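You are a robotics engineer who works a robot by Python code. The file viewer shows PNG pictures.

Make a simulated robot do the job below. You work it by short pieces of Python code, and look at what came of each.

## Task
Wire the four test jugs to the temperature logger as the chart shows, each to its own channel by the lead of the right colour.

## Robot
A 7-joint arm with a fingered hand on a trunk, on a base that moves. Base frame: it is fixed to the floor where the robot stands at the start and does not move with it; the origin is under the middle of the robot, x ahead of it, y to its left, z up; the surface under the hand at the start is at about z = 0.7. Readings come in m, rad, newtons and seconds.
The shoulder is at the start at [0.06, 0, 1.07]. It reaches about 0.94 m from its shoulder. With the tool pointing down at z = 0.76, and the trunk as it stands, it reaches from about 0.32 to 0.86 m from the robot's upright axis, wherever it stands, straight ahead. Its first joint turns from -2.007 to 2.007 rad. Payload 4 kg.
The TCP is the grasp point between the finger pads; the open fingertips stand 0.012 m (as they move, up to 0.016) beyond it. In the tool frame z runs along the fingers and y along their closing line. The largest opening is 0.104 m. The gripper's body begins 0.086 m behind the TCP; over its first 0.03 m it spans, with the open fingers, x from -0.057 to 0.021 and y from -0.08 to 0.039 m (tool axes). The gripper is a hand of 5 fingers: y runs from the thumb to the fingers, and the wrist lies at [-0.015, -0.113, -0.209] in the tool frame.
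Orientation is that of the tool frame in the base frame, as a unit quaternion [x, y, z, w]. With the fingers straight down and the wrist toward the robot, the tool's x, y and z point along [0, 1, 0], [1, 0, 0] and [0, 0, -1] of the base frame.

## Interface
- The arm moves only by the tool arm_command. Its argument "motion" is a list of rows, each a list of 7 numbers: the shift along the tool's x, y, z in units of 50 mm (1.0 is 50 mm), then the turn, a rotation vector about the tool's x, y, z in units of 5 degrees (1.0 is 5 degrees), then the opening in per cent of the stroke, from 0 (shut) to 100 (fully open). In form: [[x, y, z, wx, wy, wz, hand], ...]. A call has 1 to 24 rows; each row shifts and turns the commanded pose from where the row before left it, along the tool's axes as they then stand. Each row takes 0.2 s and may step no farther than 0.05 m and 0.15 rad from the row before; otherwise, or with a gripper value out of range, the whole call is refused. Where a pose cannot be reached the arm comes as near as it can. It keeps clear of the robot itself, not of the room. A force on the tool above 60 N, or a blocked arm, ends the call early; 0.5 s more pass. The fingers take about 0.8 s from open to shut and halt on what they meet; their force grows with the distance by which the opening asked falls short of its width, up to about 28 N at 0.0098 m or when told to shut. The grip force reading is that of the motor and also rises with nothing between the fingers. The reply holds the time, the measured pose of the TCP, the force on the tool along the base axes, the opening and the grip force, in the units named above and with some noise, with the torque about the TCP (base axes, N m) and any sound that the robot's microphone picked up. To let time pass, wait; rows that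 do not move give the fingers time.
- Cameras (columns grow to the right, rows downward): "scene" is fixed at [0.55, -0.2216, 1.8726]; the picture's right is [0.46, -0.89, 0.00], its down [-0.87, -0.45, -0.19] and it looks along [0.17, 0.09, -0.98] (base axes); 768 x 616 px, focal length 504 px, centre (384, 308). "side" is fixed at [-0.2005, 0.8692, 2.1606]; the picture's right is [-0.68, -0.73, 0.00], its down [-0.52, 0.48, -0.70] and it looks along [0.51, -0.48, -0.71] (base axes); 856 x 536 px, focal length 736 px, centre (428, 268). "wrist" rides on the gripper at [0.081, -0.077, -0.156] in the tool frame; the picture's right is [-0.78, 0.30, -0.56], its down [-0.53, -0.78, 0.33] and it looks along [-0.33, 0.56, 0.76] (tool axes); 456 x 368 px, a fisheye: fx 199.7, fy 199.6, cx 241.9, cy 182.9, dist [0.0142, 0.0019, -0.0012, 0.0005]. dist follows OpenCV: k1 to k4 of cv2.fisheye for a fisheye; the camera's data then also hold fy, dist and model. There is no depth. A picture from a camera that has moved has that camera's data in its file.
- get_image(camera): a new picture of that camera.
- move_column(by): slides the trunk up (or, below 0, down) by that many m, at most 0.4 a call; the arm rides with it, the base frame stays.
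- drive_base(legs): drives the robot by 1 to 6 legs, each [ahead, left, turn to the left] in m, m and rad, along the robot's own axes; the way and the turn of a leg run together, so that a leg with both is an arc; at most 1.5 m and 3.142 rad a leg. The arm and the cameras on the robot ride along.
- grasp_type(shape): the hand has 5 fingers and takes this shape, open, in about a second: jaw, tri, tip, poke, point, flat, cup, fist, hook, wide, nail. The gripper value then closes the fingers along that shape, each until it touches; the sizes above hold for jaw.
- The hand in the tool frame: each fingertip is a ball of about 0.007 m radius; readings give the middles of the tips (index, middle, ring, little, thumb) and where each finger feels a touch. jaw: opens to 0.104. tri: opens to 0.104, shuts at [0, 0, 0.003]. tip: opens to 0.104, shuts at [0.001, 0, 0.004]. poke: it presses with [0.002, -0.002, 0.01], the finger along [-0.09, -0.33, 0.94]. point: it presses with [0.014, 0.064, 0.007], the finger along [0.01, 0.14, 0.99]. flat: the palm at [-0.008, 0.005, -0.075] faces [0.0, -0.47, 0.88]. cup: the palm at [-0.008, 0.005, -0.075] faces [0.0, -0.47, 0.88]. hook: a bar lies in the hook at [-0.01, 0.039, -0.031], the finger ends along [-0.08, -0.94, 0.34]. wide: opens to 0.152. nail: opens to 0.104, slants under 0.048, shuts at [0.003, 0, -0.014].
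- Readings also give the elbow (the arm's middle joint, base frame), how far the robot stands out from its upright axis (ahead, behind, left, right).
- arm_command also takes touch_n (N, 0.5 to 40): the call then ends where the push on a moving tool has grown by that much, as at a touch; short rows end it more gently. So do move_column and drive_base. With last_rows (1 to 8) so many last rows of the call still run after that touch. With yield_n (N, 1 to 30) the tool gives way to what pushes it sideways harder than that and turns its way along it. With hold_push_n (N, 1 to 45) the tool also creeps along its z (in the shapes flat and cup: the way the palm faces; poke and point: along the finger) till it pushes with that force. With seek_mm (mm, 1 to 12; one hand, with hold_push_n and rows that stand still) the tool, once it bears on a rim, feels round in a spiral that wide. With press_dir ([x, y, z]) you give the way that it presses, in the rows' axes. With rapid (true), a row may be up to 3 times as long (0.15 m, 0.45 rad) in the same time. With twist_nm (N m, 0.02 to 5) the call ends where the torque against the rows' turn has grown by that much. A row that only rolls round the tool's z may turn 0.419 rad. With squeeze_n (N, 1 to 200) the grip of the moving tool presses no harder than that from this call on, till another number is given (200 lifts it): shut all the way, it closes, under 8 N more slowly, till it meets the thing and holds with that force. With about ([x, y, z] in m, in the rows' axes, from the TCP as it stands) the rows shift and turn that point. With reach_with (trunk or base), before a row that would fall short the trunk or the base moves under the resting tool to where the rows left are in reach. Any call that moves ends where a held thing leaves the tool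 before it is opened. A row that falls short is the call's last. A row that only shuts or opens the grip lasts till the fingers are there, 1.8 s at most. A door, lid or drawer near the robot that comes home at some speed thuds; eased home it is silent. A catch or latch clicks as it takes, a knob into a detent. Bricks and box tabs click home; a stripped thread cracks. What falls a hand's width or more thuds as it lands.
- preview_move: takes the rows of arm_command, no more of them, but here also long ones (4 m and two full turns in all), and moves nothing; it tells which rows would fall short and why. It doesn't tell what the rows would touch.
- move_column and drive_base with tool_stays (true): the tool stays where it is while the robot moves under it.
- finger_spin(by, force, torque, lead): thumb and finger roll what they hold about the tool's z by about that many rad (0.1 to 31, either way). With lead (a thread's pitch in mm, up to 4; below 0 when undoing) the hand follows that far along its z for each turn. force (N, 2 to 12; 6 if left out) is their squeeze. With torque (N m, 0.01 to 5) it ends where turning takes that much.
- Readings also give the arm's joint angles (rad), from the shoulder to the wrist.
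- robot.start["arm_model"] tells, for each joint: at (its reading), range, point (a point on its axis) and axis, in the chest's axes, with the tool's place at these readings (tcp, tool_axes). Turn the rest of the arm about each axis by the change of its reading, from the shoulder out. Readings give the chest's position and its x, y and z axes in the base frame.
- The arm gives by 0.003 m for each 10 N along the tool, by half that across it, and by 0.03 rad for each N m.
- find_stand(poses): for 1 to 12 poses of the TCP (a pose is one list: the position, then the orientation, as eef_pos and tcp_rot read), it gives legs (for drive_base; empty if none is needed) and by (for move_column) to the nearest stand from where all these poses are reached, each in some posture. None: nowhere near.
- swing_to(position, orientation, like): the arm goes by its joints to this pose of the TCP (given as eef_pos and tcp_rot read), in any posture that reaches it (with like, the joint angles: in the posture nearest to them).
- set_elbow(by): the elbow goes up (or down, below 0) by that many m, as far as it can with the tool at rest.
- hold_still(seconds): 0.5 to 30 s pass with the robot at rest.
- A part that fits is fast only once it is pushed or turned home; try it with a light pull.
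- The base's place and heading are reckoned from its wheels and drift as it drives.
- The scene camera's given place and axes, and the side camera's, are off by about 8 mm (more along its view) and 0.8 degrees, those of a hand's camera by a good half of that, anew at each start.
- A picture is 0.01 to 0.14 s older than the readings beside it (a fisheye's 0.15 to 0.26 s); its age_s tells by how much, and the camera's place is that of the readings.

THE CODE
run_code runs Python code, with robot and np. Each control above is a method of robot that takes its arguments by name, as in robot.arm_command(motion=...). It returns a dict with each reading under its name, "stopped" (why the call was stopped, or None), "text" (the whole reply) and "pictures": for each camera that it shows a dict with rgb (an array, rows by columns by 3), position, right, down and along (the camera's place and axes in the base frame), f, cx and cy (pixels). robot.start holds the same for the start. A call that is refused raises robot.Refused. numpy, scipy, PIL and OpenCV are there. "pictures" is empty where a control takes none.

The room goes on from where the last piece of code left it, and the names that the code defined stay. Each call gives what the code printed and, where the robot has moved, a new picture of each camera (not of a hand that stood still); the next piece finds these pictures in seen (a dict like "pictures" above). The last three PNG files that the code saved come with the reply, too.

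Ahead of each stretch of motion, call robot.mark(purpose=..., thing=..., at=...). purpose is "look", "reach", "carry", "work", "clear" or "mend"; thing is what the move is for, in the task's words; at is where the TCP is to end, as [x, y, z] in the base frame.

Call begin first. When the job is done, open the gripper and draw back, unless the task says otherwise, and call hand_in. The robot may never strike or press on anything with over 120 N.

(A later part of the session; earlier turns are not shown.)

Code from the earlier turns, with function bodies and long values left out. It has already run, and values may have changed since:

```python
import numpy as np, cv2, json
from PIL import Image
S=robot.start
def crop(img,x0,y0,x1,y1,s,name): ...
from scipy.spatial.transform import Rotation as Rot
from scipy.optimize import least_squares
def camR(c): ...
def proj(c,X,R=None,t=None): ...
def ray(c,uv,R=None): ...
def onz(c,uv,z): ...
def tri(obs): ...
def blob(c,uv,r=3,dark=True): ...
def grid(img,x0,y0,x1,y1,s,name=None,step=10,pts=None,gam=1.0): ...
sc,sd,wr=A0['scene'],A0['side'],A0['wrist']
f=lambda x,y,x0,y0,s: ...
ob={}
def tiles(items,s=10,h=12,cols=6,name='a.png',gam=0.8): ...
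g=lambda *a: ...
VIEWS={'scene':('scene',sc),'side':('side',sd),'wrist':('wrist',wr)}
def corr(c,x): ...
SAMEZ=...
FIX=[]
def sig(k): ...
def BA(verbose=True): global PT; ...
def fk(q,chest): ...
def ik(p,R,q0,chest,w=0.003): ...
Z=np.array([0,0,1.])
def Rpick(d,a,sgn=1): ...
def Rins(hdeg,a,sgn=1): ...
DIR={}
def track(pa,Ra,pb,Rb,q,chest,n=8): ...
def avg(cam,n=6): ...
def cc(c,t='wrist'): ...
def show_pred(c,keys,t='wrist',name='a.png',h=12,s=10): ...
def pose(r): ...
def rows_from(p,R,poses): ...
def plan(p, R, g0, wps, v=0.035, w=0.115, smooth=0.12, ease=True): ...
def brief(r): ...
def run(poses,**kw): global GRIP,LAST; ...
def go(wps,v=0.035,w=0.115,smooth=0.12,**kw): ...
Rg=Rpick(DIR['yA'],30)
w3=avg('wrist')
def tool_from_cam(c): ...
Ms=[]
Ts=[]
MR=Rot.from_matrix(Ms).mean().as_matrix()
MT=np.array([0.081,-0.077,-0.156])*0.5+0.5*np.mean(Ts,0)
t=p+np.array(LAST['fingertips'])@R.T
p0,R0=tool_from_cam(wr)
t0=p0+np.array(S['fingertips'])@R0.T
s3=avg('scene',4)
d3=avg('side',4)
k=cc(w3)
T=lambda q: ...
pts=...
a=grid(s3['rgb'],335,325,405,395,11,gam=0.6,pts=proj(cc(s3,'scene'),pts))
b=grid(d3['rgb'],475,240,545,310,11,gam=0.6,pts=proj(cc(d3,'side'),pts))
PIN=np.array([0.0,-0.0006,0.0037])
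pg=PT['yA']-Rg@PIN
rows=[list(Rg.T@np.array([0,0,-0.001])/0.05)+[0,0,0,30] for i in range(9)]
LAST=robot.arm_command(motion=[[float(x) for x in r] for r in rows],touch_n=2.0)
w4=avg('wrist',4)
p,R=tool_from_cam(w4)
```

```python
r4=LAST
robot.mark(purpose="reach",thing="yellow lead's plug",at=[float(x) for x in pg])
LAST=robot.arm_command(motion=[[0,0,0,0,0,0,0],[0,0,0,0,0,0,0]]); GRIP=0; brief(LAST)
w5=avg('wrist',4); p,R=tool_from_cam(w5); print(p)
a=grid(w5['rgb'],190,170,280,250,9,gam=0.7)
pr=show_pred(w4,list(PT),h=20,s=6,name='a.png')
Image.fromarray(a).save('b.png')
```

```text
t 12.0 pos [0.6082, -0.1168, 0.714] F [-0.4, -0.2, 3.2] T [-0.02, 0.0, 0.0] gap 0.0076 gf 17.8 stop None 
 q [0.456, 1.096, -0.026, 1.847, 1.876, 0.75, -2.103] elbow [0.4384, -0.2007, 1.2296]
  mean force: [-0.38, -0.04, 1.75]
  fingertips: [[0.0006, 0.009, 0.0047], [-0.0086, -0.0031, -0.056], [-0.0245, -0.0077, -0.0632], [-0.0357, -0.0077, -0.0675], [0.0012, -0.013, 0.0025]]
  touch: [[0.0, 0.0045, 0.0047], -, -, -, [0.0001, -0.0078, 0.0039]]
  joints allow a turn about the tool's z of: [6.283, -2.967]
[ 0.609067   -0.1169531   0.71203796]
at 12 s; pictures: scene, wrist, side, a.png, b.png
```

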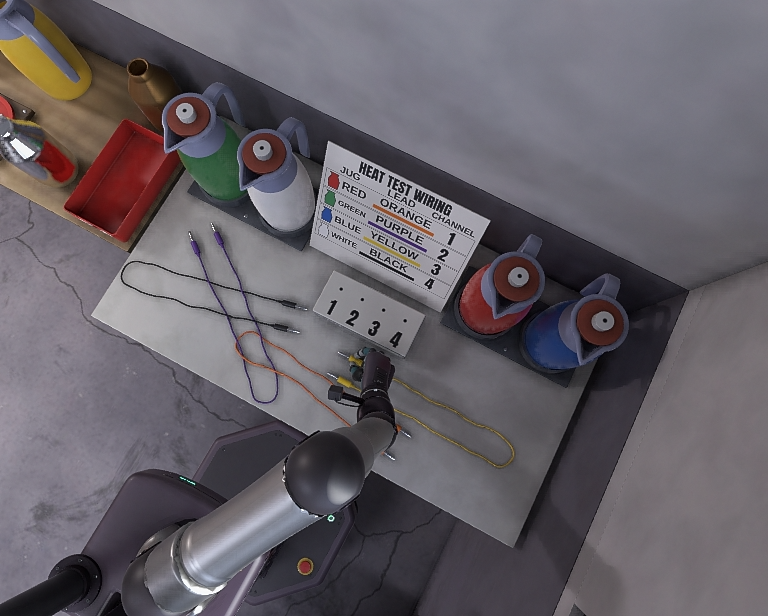

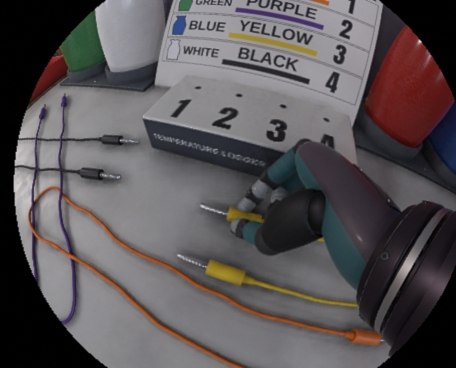

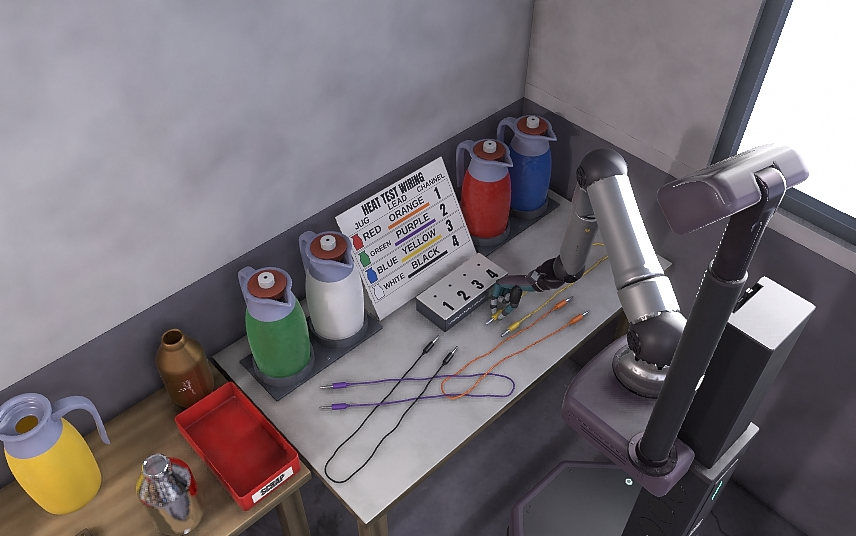

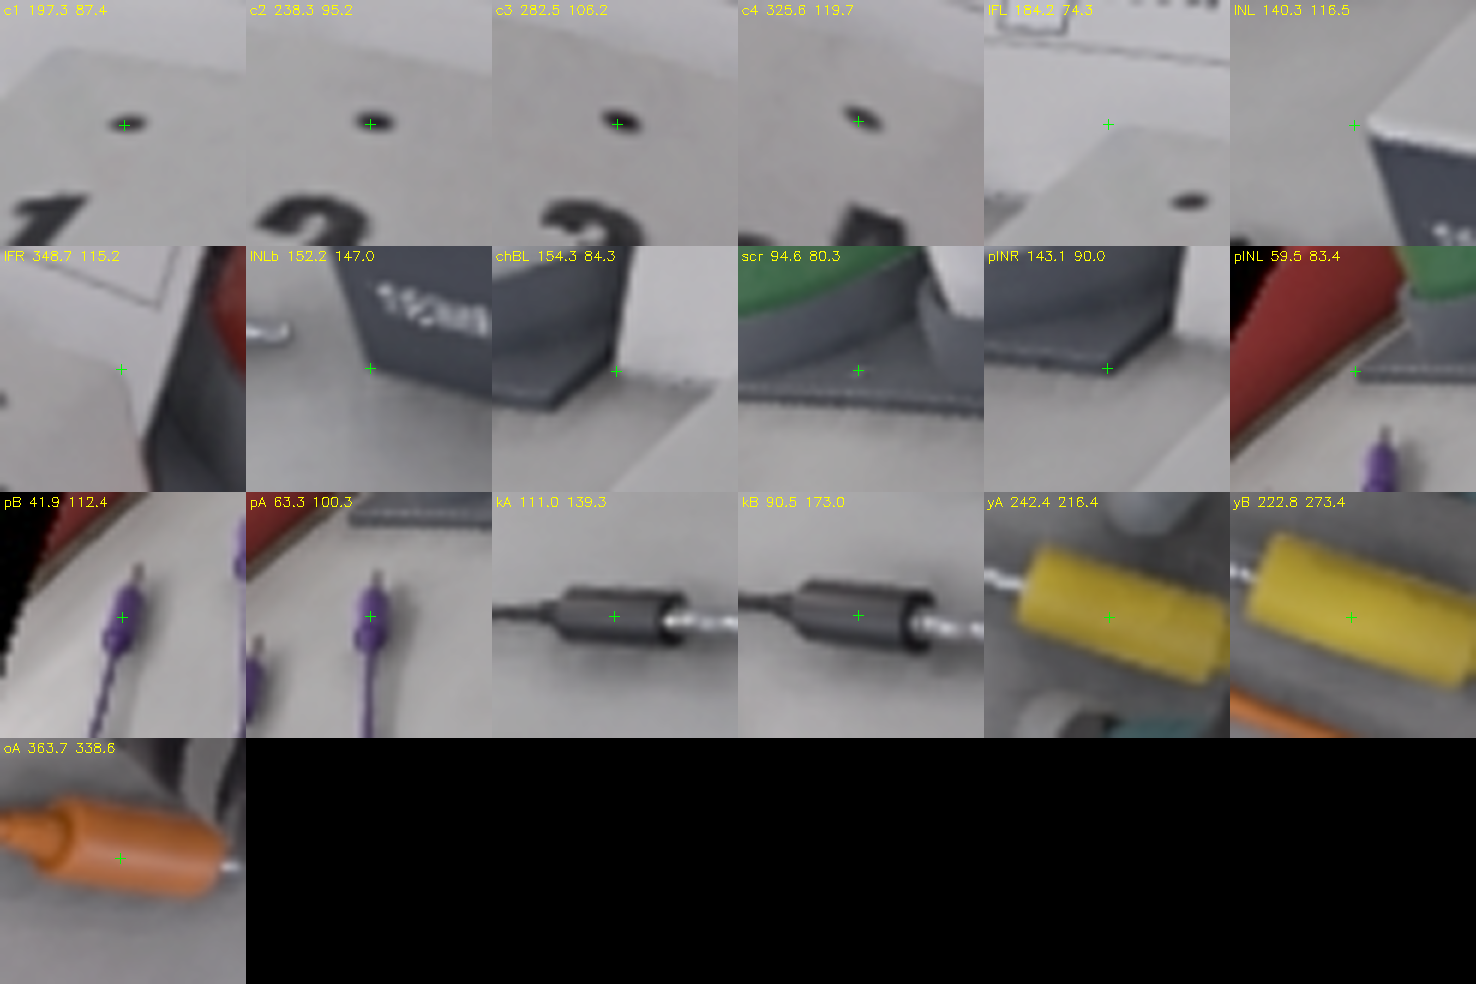

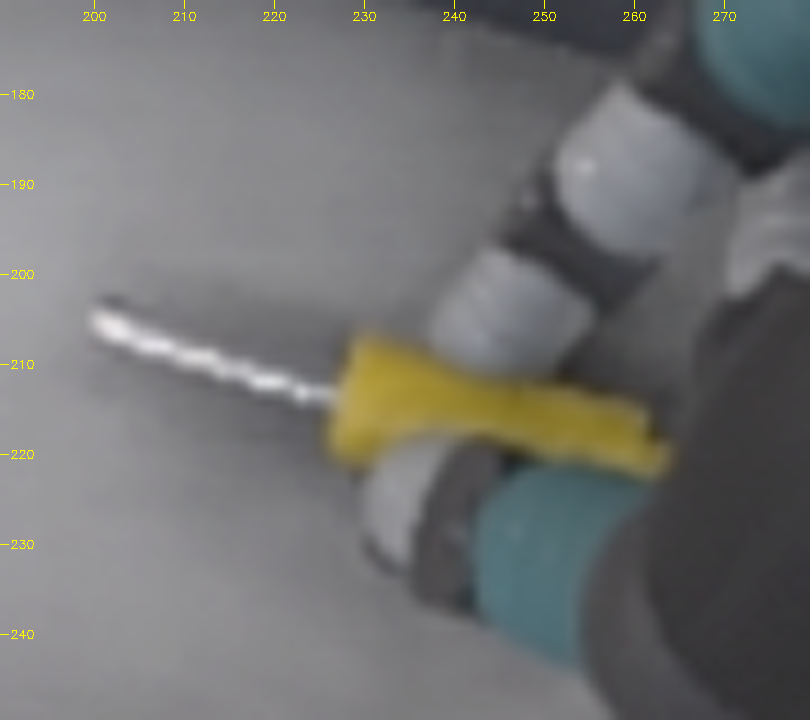

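```python
VIEWS['w4']=('wrist',w4)
for k in ['c1','c2','c3','c4']: ob[k]['w4']=blob(w4,pr[k],4)
for k,dd in dict(lNLb=(0,0.3),chBL=(-0.3,0.2),plNR=(0,0.5),pB=(0.2,0.2),pA=(0.2,0.5),kA=(0.8,0.3),kB=(1,0.3),yA=(2.3,-0.6),yB=(2.3,-1.3),oA=(2.6,-2)).items(): ob[k]['w4']=pr[k]+dd
for k in ['lNL','lFL','lFR']: ob.pop(k)
SAMEZ[0]=(['c1','c2','c3','c4'],0.0003)
C=BA()
def outline(c,ctr,d,t='wrist'):
    k=cc(c,t); v=ctr-k['position']; n=np.cross(d,v); n/=np.linalg.norm(n); m=np.cross(n,d); L=[]
    th=np.linspace(0,2*np.pi,25)[:,None]
    for s in (-.016,.016): L.append(ctr+d*s+0.007*(np.cos(th)*n+np.sin(th)*m))
    for sg in (-1,1): L.append(np.array([ctr-d*.016+sg*.007*n,ctr+d*.016+sg*.007*n]))
    t2=np.linspace(0,np.pi,9)[:,None]
    L.append(np.vstack([[ctr+d*.016+.003*n],ctr+d*.043+.003*(np.cos(t2)*n+np.sin(t2)*d),[ctr+d*.016-.003*n]]))
    return [proj(k,x) for x in L]
def view(c,center,half,s,lines=(),pts=None,gam=0.75,t='wrist'):
    uv=proj(cc(c,t),center)[0]; H,W=c['rgb'].shape[:2]
    x0=int(np.clip(uv[0]-half,0,W-2*half)); y0=int(np.clip(uv[1]-half,0,H-2*half))
    im=grid(c['rgb'],x0,y0,x0+2*half,y0+2*half,s,gam=gam,pts=None if pts is None else proj(cc(c,t),np.array(pts)))
    for l in lines:
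        q=((l-[x0,y0]+0.5)*s)
        for a,b in zip(q[:-1],q[1:]):
            n=max(1,int(np.linalg.norm(b-a)/6))
            for u in np.linspace(0,1,n+1): cv2.circle(im,tuple(int(z) for z in a+(b-a)*u),1,(255,0,0),-1)
    return im
def save(ims,name='a.png'):
    h=max(i.shape[0] for i in ims); Image.fromarray(np.hstack([np.pad(i,((0,h-i.shape[0]),(0,0),(0,0))) for i in ims])).save(name)
def inhand(c,uv_front,uv_tip,ytilt=None):
    # plug pose in the tool frame from the barrel's front centre and the pin's tip
    p,R=tool_from_cam(c); k=cc(c)
    def model(x):
        d=np.array([np.cos(x[3])*np.cos(x[4]),np.sin(x[4]),np.sin(x[3])*np.cos(x[4])]); return x[:3],d
    def res(x):
        ct,d=model(x); e=proj(k,p+np.array([ct+d*.016,ct+d*.046])@R.T)-[uv_front,uv_tip]
        o=TOUCH-ct; o=o-d*(o@d)
        return np.concatenate([e.ravel()/0.3,o/0.001,[(x[3]-np.radians(A_IN))/np.radians(SA),(x[4]-np.radians(Y_IN))/np.radians(SY)]])
    s=least_squares(res,[0,0,0.004,np.radians(A_IN),0],x_scale=[.001]*3+[.02]*2); ct,d=model(s.x)
    print('ctr',np.round(ct*1000,1),'a',round(np.degrees(s.x[3]),1),'ytilt',round(np.degrees(s.x[4]),1),'res',np.round(s.fun,1))
    return ct,d
TOUCH=np.array([0,-0.0017,0.0043]); A_IN,SA,Y_IN,SY=30,1,0,5
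ct,dh=inhand(w5,(228.0,213.8),(199.2,204.8))
p,R=tool_from_cam(w5)
save([view(w4,PT['yA']+DIR['yA']*.012,40,9,outline(w4,PT['yA'],DIR['yA'])),view(w5,p+R@(ct+dh*.012),40,9,outline(w5,p+R@ct,R@dh))])
```

```text
scene [  0.5  -1.4 -14.7] [-0.06 -0.15 -1.2 ]
side [ 1.  -1.9  6.6] [ 0.03 -0.26 -0.33]
wrist [-3.3  4.6  0.6] [0.03 0.01 0.45]
c1 [ 0.7334 -0.0104  0.7571] [1.  0.7 1.3]
c2 [ 0.7352 -0.0652  0.757 ] [1.  0.7 1.3]
c3 [ 0.7369 -0.12    0.7571] [1.  0.8 1.3]
c4 [ 0.7388 -0.1746  0.757 ] [1.1 0.9 1.3]
jg [0.8543 0.3801 1.0086] [2.  1.4 1.5]
jw [0.8587 0.2095 1.0086] [1.6 1.2 1.4]
jr [ 0.8674 -0.3277  1.0085] [1.6 1.5 1.5]
jb [ 0.8664 -0.4957  1.0085] [2.  1.7 1.5]
lNLb [0.6595 0.0226 0.7052] [1.2 0.9 1.5]
chTL [0.9507 0.1227 0.9658] [1.8 1.5 1.7]
chBL [0.7994 0.121  0.7074] [1.5 1.1 1.6]
chTR [ 0.954  -0.2355  0.9662] [1.6 1.6 1.7]
scr [0.7877 0.2949 0.7115] [1.9 1.2 1.7]
plNR [0.7766 0.1306 0.7065] [1.5 1.  1.5]
plNL [0.7727 0.4573 0.7083] [2.4 1.6 2.1]
tNL [0.3993 0.4921 0.703 ] [2.2 1.9 1.9]
pB [0.6611 0.3609 0.7099] [1.9 1.2 1.3]
pA [0.7079 0.3238 0.7099] [1.8 1.2 1.3]
kA [0.6486 0.0888 0.7097] [1.2 0.8 1.3]
kB [0.5911 0.0763 0.71  ] [1.1 0.8 1.3]
yA [ 0.6099 -0.1165  0.71  ] [1.  0.7 1.4]
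yB [ 0.5524 -0.1172  0.71  ] [1.  0.7 1.4]
oA [ 0.521  -0.2665  0.7101] [1.2 1.1 1.4]
oB [ 0.4599 -0.2567  0.7099] [1.3 1.3 1.4]
rms 0.363559690117548 {('lNLb', 'w2'): array([-0.9,  0.2]), ('fix111', 'w3'): array([-0.8,  0.2]), ('fix112', 'w3'): array([-0.1,  0.9]), ('fix113', 'wrist'): array([ 0.8, -1.6]), ('fix115', 'wrist'): array([ 1.2, -0.3])}
ctr [-2.3 -1.6  2.9] a 30.0 ytilt -1.0 res [-0.1  0.   0.1  0.  -0.  -0.1  0.1 -0.  -0.2]
at 12 s; pictures: a.png
```

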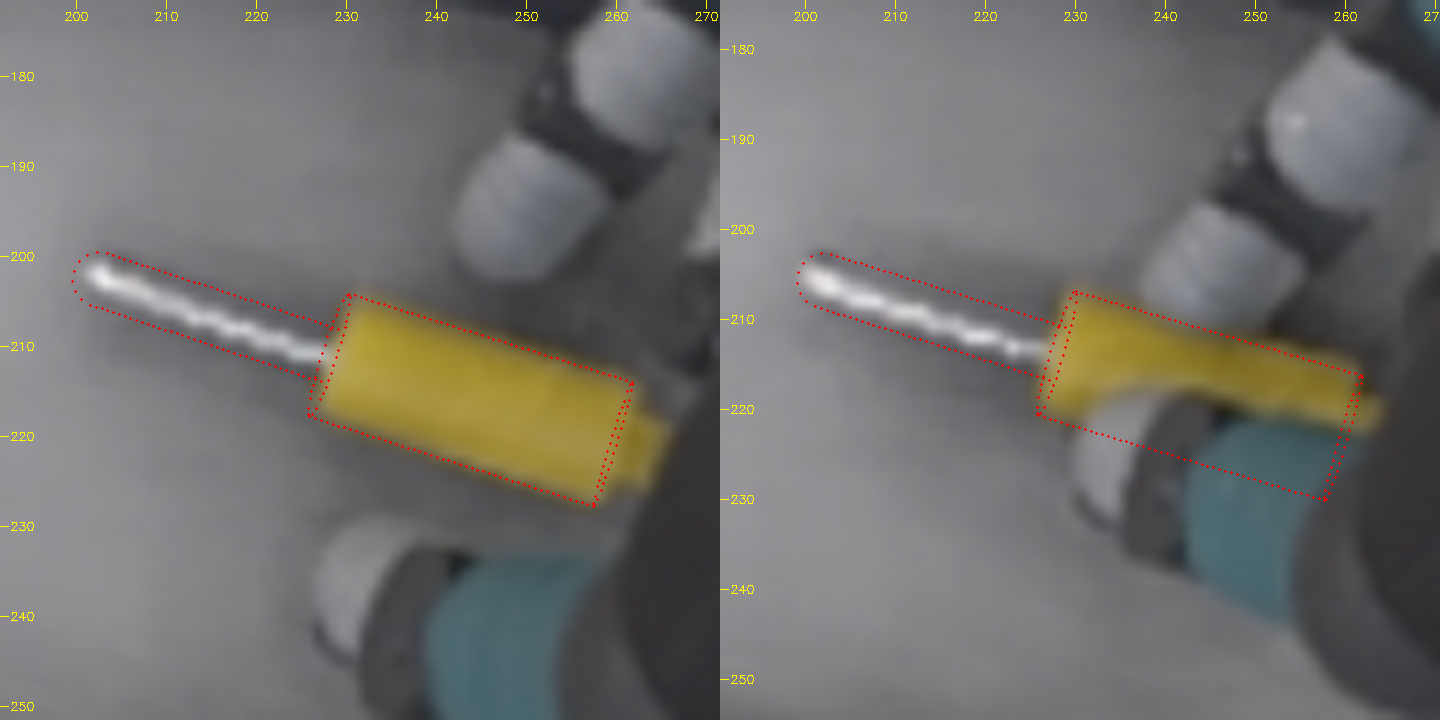

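```python
HP=[('idx',[0,0.012,0.003],.009),('thb',[0,-0.014,0.003],.009),('pip',[0.008,0.034,-0.03],.009),('mid',[-0.01,0.018,-0.03],.009),('ring',[-0.027,0.018,-0.036],.009),('lit',[-0.045,0.018,-0.045],.01),('mcp',[0.012,0.026,-0.078],.012),('mcp4',[-0.047,0.015,-0.085],.012),('thb2',[0.004,-0.045,-0.06],.018),('palm',[-0.017,-0.03,-0.12],.04),('cam',[0.085,-0.083,-0.165],.028),('wr',[-0.015,-0.113,-0.209],.05)]
def obst(X):
    D={'table':X[2]-0.703 if 0.38<X[0] else 1}
    def box(lo,hi):
        q=np.maximum(np.array(lo)-X,X-np.array(hi)); return np.linalg.norm(np.maximum(q,0))+min(q.max(),0)
    D['logger']=box([0.66,-0.212,0.7],[0.772,0.025,0.757])
    a=np.array([0.80,0.707]);b=np.array([0.952,0.966]); u=np.clip((X[[0,2]]-a)@(b-a)/((b-a)@(b-a)),0,1)
    D['chart']=np.hypot(np.linalg.norm(X[[0,2]]-a-u*(b-a)),max(0,X[1]-0.122,-0.237-X[1]))
    for j in ['jg','jw','jr','jb']:
        c=PT[j]; r=np.hypot(X[0]-c[0],X[1]-c[1])
        D[j]=min(np.hypot(max(r-0.072,0),max(X[2]-0.99,0)),np.hypot(max(r-0.018,0),max(X[2]-1.009,0)))
    D['wall']=0.99-X[0]; D['wallR']=X[1]+0.68
    return D
def clear(poses,extra=()):
    out={}
    for i,(p,R,g_) in enumerate(poses):
        for nm,q,rad in HP+list(extra):
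            for o,d in obst(p+R@np.array(q)).items():
                if d-rad<out.get((nm,o),(0.025,))[0]: out[(nm,o)]=(round(float(d-rad),3),i)
    print('rows',len(poses),'near:',out)
def prev(poses):
    p,R=pose(LAST); st=max(1,int(np.ceil(len(poses)/23))); ps=poses[st-1::st]+([poses[-1]] if len(poses)%st else [])
    print(robot.preview_move(motion=rows_from(p,R,ps))['text'].split('\nfingertips')[0])
def Rup(hdeg,dh):
    R=Rins(hdeg,np.degrees(np.arctan2(dh[2],dh[0]))); d=R@dh; ax=np.cross(d,-Z)
    return Rot.from_rotvec(ax).as_matrix()@R
Ri=Rup(15,dh); tipT=ct+dh*0.046
ph=PT['c3']+[0,0,0.025]-Ri@tipT
p,R=pose(LAST)
def slerp(Ra,Rb,s): return Rot.from_rotvec(Rot.from_matrix(Rb@Ra.T).as_rotvec()*s).as_matrix()@Ra
P_=plan(p,R,0,[(p+[-0.003,0,0.05],R,0),(np.array([0.64,-0.118,0.85]),slerp(R,Ri,0.45),0),(ph+[-0.01,0,0.025],Ri,0),(ph,Ri,0)],v=0.03,w=0.115)
clear(P_[3:],[('tip',tipT,.003)]); prev(P_)
```

```text
rows 20 near: {('tip', 'logger'): (0.022, 19)}
every row is in reach
at 12 s; pictures: scene, wrist, side
```

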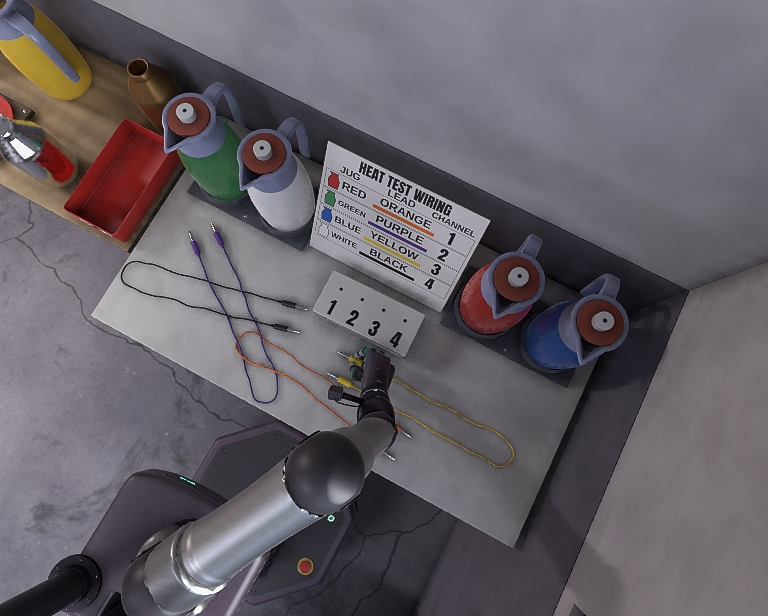

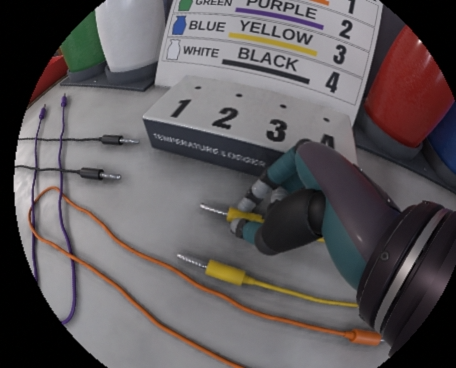

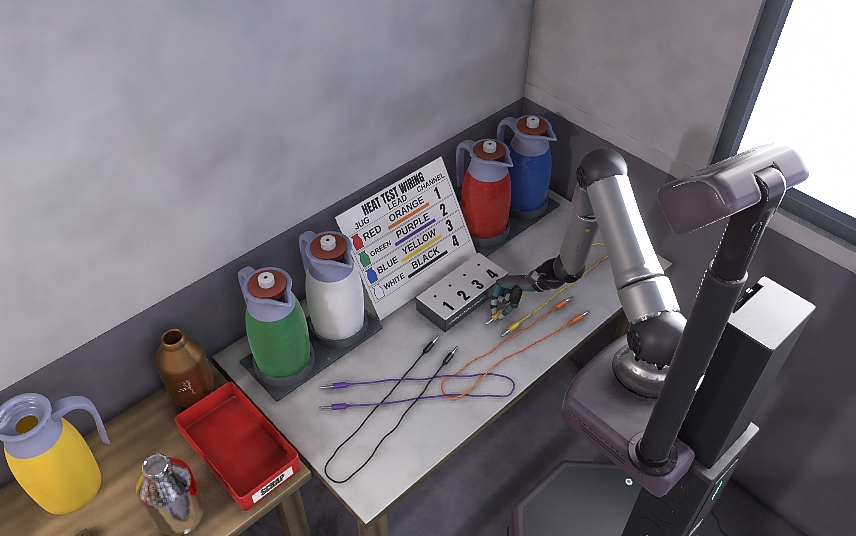

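```python
robot.mark(purpose="carry",thing="yellow lead's plug to channel 3",at=[float(x) for x in ph-[0,0,0.055]])
run(P_)
def look(ct,dh,hole,name='a.png'):
    global w,s_,d_
    w=avg('wrist',5); s_=avg('scene',5); d_=avg('side',5)
    p,R=tool_from_cam(w); c=p+R@ct; d=R@dh; tip=c+d*.046
    print('tool',np.round(p,4),'tip',np.round(tip,4),'axis',np.round(d,3),'tip-hole mm',np.round((tip-hole)*1000,1))
    save([view(w,tip,42,9,outline(w,c,d),[hole]),view(d_,tip,24,15,outline(d_,c,d,'side'),[hole],t='side')],name)
    save([view(s_,tip,40,14,outline(s_,c,d,'scene'),[hole],t='scene')],'b.png')
look(ct,dh,PT['c3'])
```

```text
t 14.5 pos [0.6088, -0.1179, 0.7582] F [0.1, -0.6, -0.6] T [0.02, 0.01, 0.03] gap 0.0001 gf 9.4 stop stopped in row 4: the held thing left the tool; the commanded pose is now the measured one 
 q [1.126, 1.203, 0.757, 1.915, 1.45, 0.126, -2.187] elbow [0.3001, -0.3529, 1.1938]
  fingertips: [[0.0007, 0.0061, 0.005], [-0.0079, -0.0036, -0.0471], [-0.0251, -0.0066, -0.0558], [-0.0373, -0.0076, -0.0625], [0.0003, -0.0076, 0.003]]
  joints allow a turn about the tool's z of: [0.0, -3.142]
  stopped in row 4: the held thing left the tool; the commanded pose is now the measured one
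 rows 23 err mm [-124.2    1.5  -69.3] deg [ 58.28  78.6  -76.39]
tool [ 0.6084 -0.117   0.7579] tip [ 0.6036 -0.0719  0.753 ] axis [-0.074  0.997 -0.027] tip-hole mm [-133.3   48.1   -4.1]
at 15 s; pictures: scene, wrist, side, a.png, b.png
```

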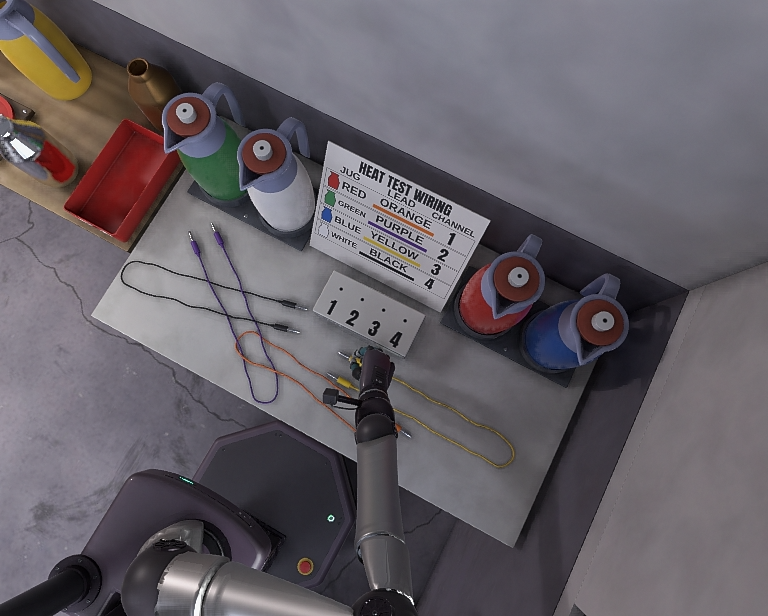

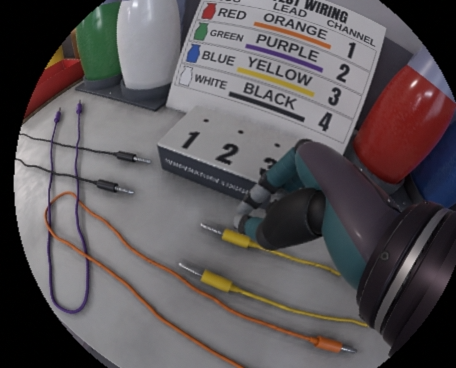

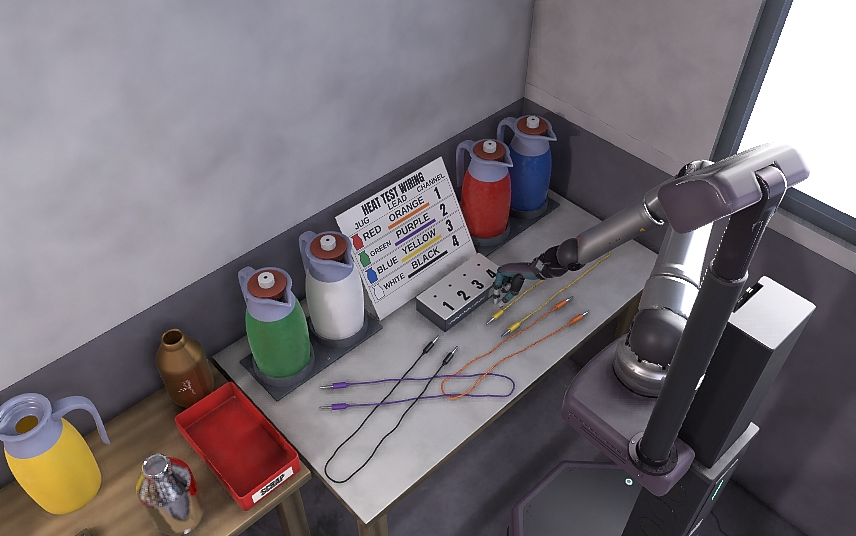

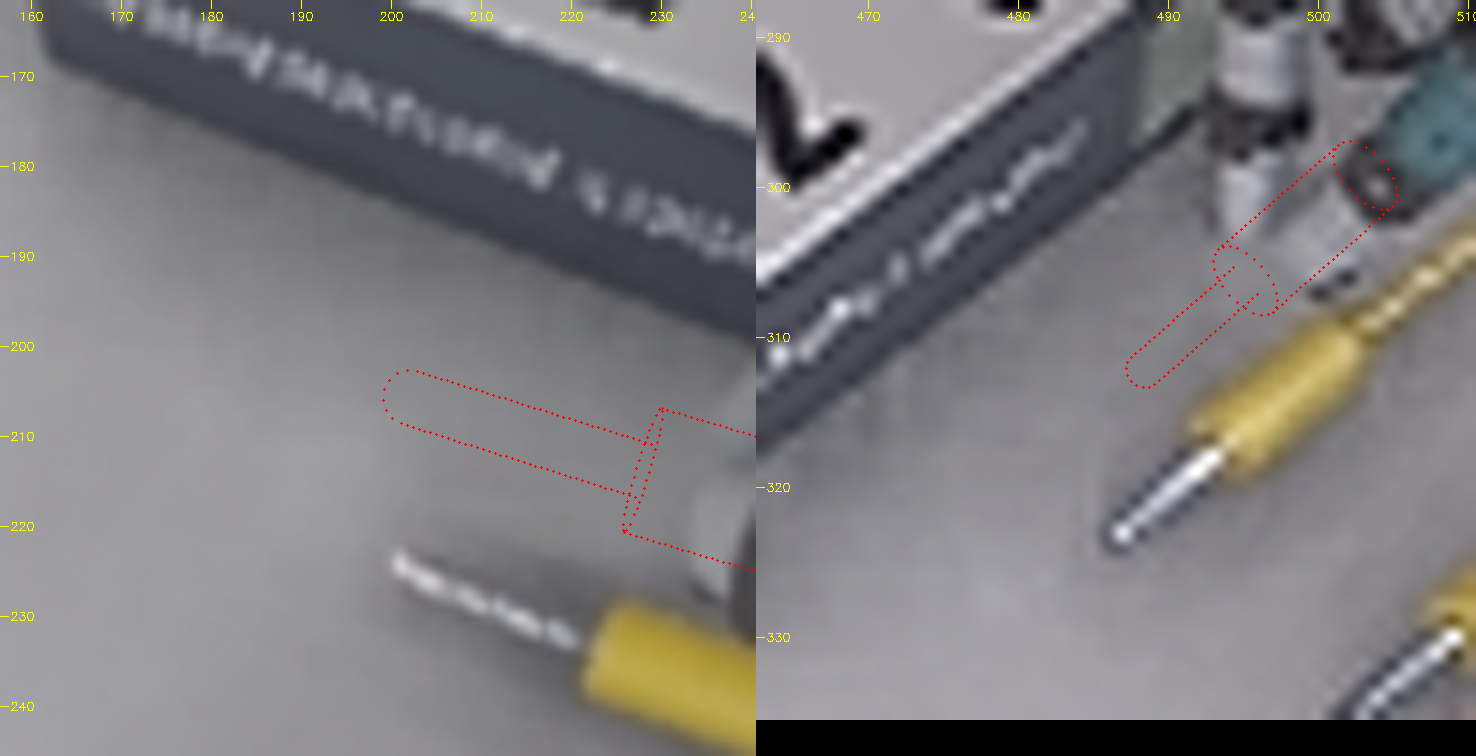

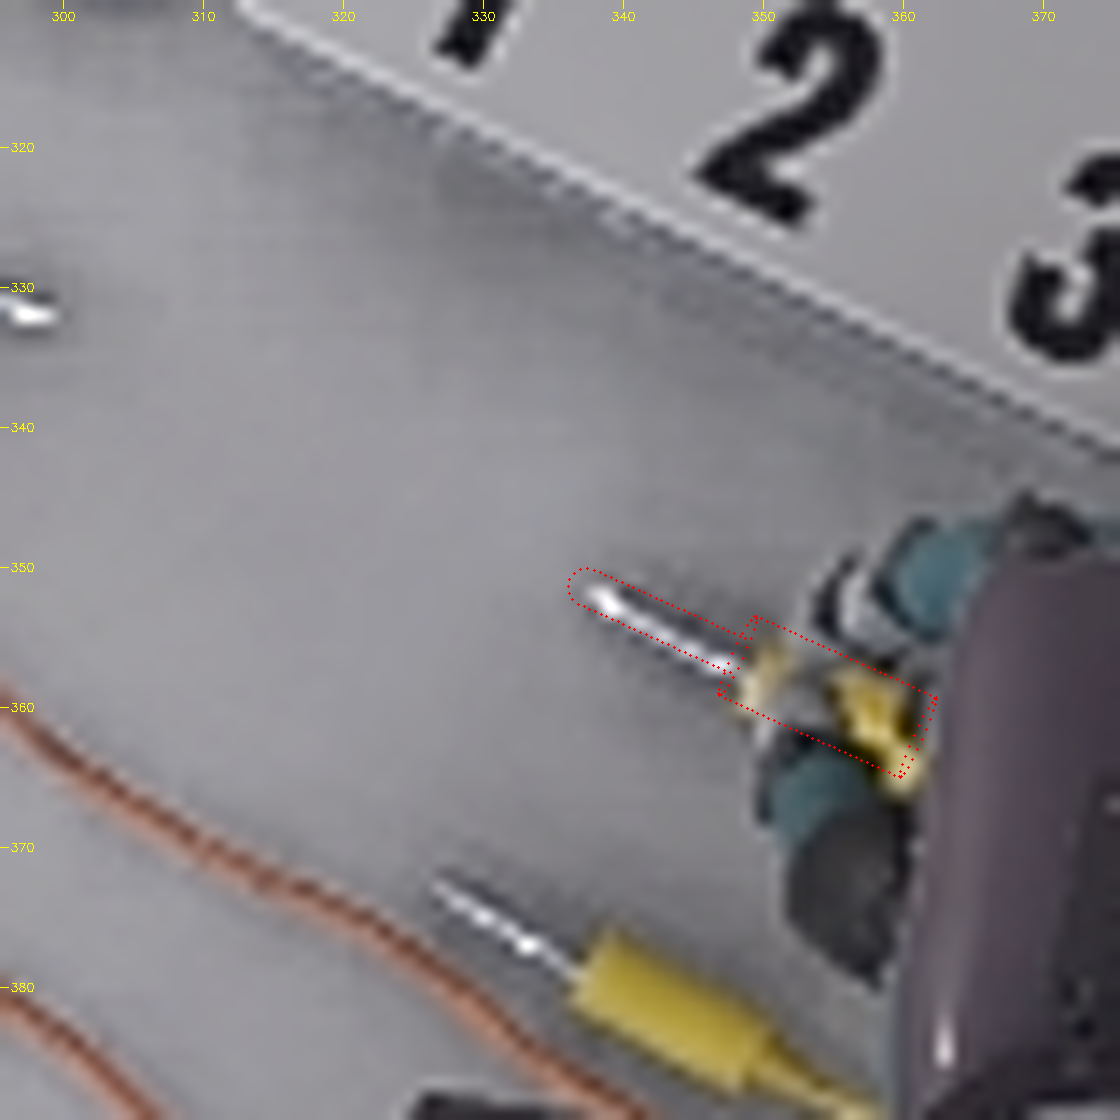

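```python
robot.mark(purpose="mend",thing="yellow lead's plug, grip anew",at=[0.61,-0.117,0.712])
p,R=pose(LAST)
go([(p+[0,0,0.028],Rg,25)])
LAST=robot.grasp_type(shape='nail'); brief(LAST); GRIP=LAST['finger_gap']/0.104*100
w=avg('wrist',4)
grid(w['rgb'],180,130,330,300,7,'b.png',gam=0.7)
```

```text
t 15.7 pos [0.6083, -0.1174, 0.7865] F [0.0, -0.2, -0.2] T [0.0, 0.04, -0.02] gap 0.0263 gf 0.0 stop None 
 q [1.037, 1.047, 0.665, 1.937, 1.368, 0.222, -1.908] elbow [0.3136, -0.3219, 1.2438]
  fingertips: [[0.0008, 0.0197, 0.0042], [-0.0079, -0.0036, -0.0471], [-0.0251, -0.0066, -0.0558], [-0.0352, -0.0081, -0.062], [0.0004, -0.0208, 0.0028]]
  joints allow a turn about the tool's z of: [0.0, -3.142]
 rows 3 err mm [-0.5  0.5  0.3] deg [-0.    0.22 -0.02]
t 16.6 pos [0.6081, -0.1175, 0.7865] F [-0.3, 0.3, 0.6] T [-0.01, -0.01, 0.02] gap 0.0961 gf 0.1 stop None 
 q [1.037, 1.047, 0.663, 1.937, 1.367, 0.222, -1.908] elbow [0.3136, -0.3219, 1.2438]
  fingertips: [[-0.0003, 0.0571, 0.0019], [-0.0079, -0.0036, -0.0471], [-0.0251, -0.0066, -0.0558], [-0.0352, -0.0081, -0.062], [0.0011, -0.0589, 0.0023]]
at 18 s; pictures: scene, wrist, side, b.png
```

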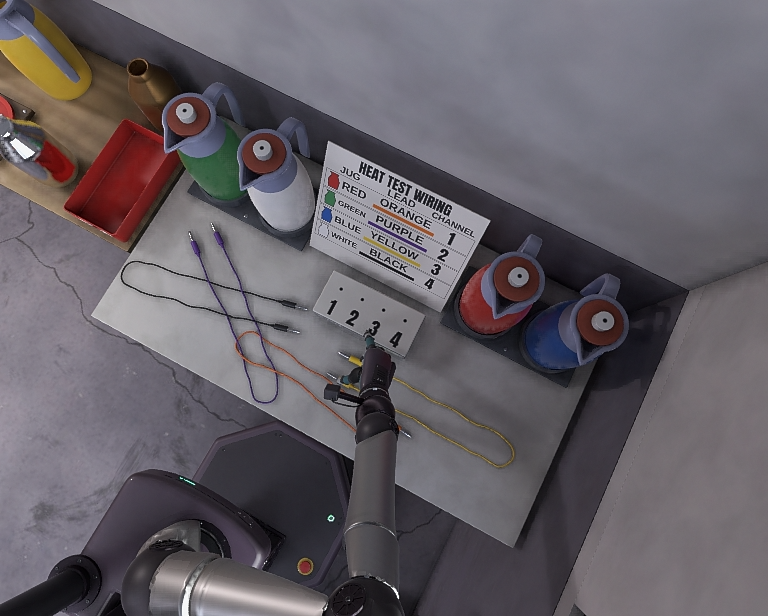

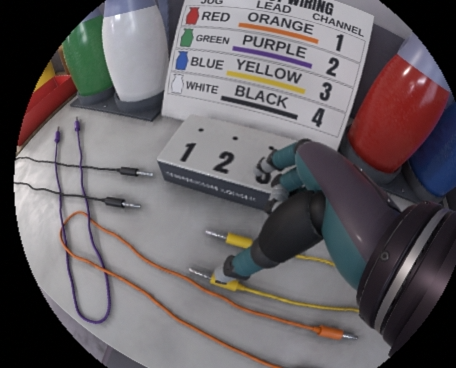

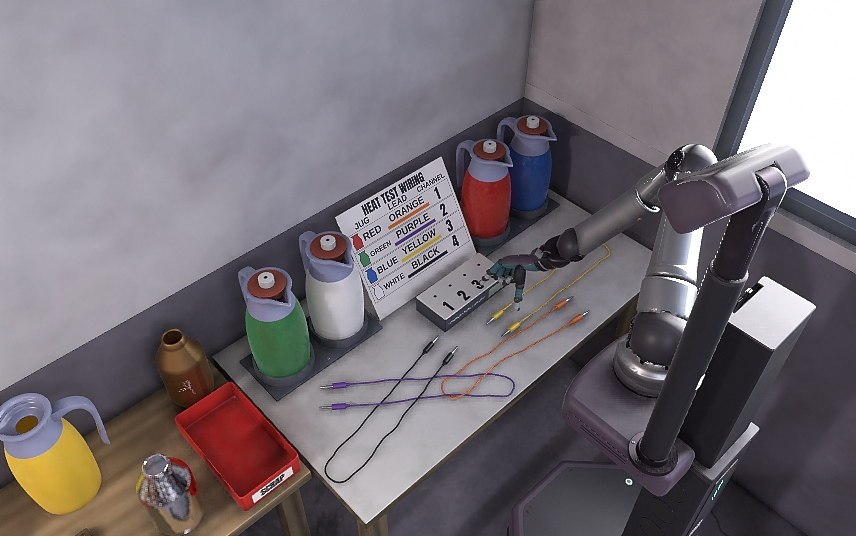

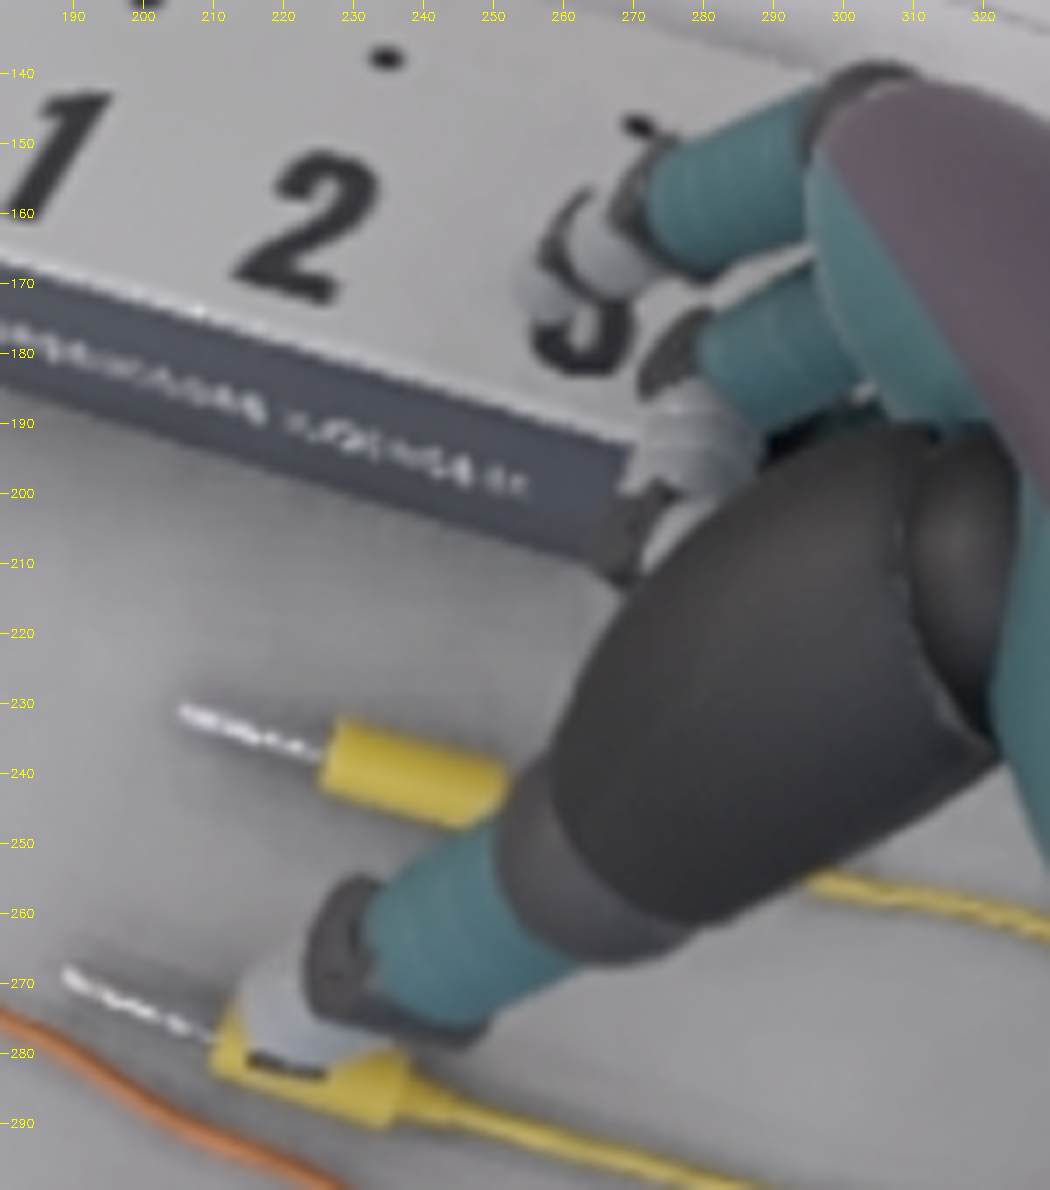

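```python
def ontable(c,front,tip,t='wrist',z=0.7098):
    k=cc(c,t); a=onz(k,front,z); b=onz(k,tip,z); d=b-a; L=np.linalg.norm(d); d/=L
    ctr=a-d*.016; print('ctr',np.round(ctr,4),'dir',np.round(d,3),'pin',round(L,4)); return ctr,d
cy,dy=ontable(w,(226.8,237.3),(204,230.8))
im1=view(w,cy+dy*.012,35,10,outline(w,cy,dy))
Rg=Rpick(dy,25)
go([(np.array([cy[0],cy[1]+0.003,0.782]),slerp(pose(LAST)[1],Rg,0.6),45),(np.array([cy[0],cy[1]+0.003,0.765]),Rg,24)],v=0.008,w=0.03)
w=avg('wrist',4); d_=avg('side',4)
p,R=tool_from_cam(w); tips=p+np.array(LAST['fingertips'])@R.T
save([im1,view(w,p+R@[0,0,-0.015],50,8,outline(w,cy,dy),tips)])
save([view(d_,p+R@[0,0,-0.02],30,16,(),tips,t='side')],'b.png')
```

```text
ctr [ 0.6079 -0.1177  0.7098] dir [-0.073  0.997  0.   ] pin 0.0312
t 22.1 pos [0.6089, -0.1155, 0.764] F [0.3, -0.8, 0.5] T [0.03, 0.01, -0.01] gap 0.0281 gf 0.0 stop None 
 q [1.121, 1.182, 0.81, 1.93, 1.428, 0.016, -2.157] elbow [0.3009, -0.351, 1.2051]
  fingertips: [[0.0024, 0.0194, -0.0142], [-0.009, -0.0035, -0.0475], [-0.0244, -0.007, -0.0554], [-0.0352, -0.0081, -0.062], [0.0017, -0.0227, -0.015]]
  joints allow a turn about the tool's z of: [0.0, 0.0]
 rows 6 err mm [ 1.  -0.8 -1. ] deg [-0.07 -0.1  -0.41]
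at 22 s; pictures: scene, wrist, side, a.png, b.png
```

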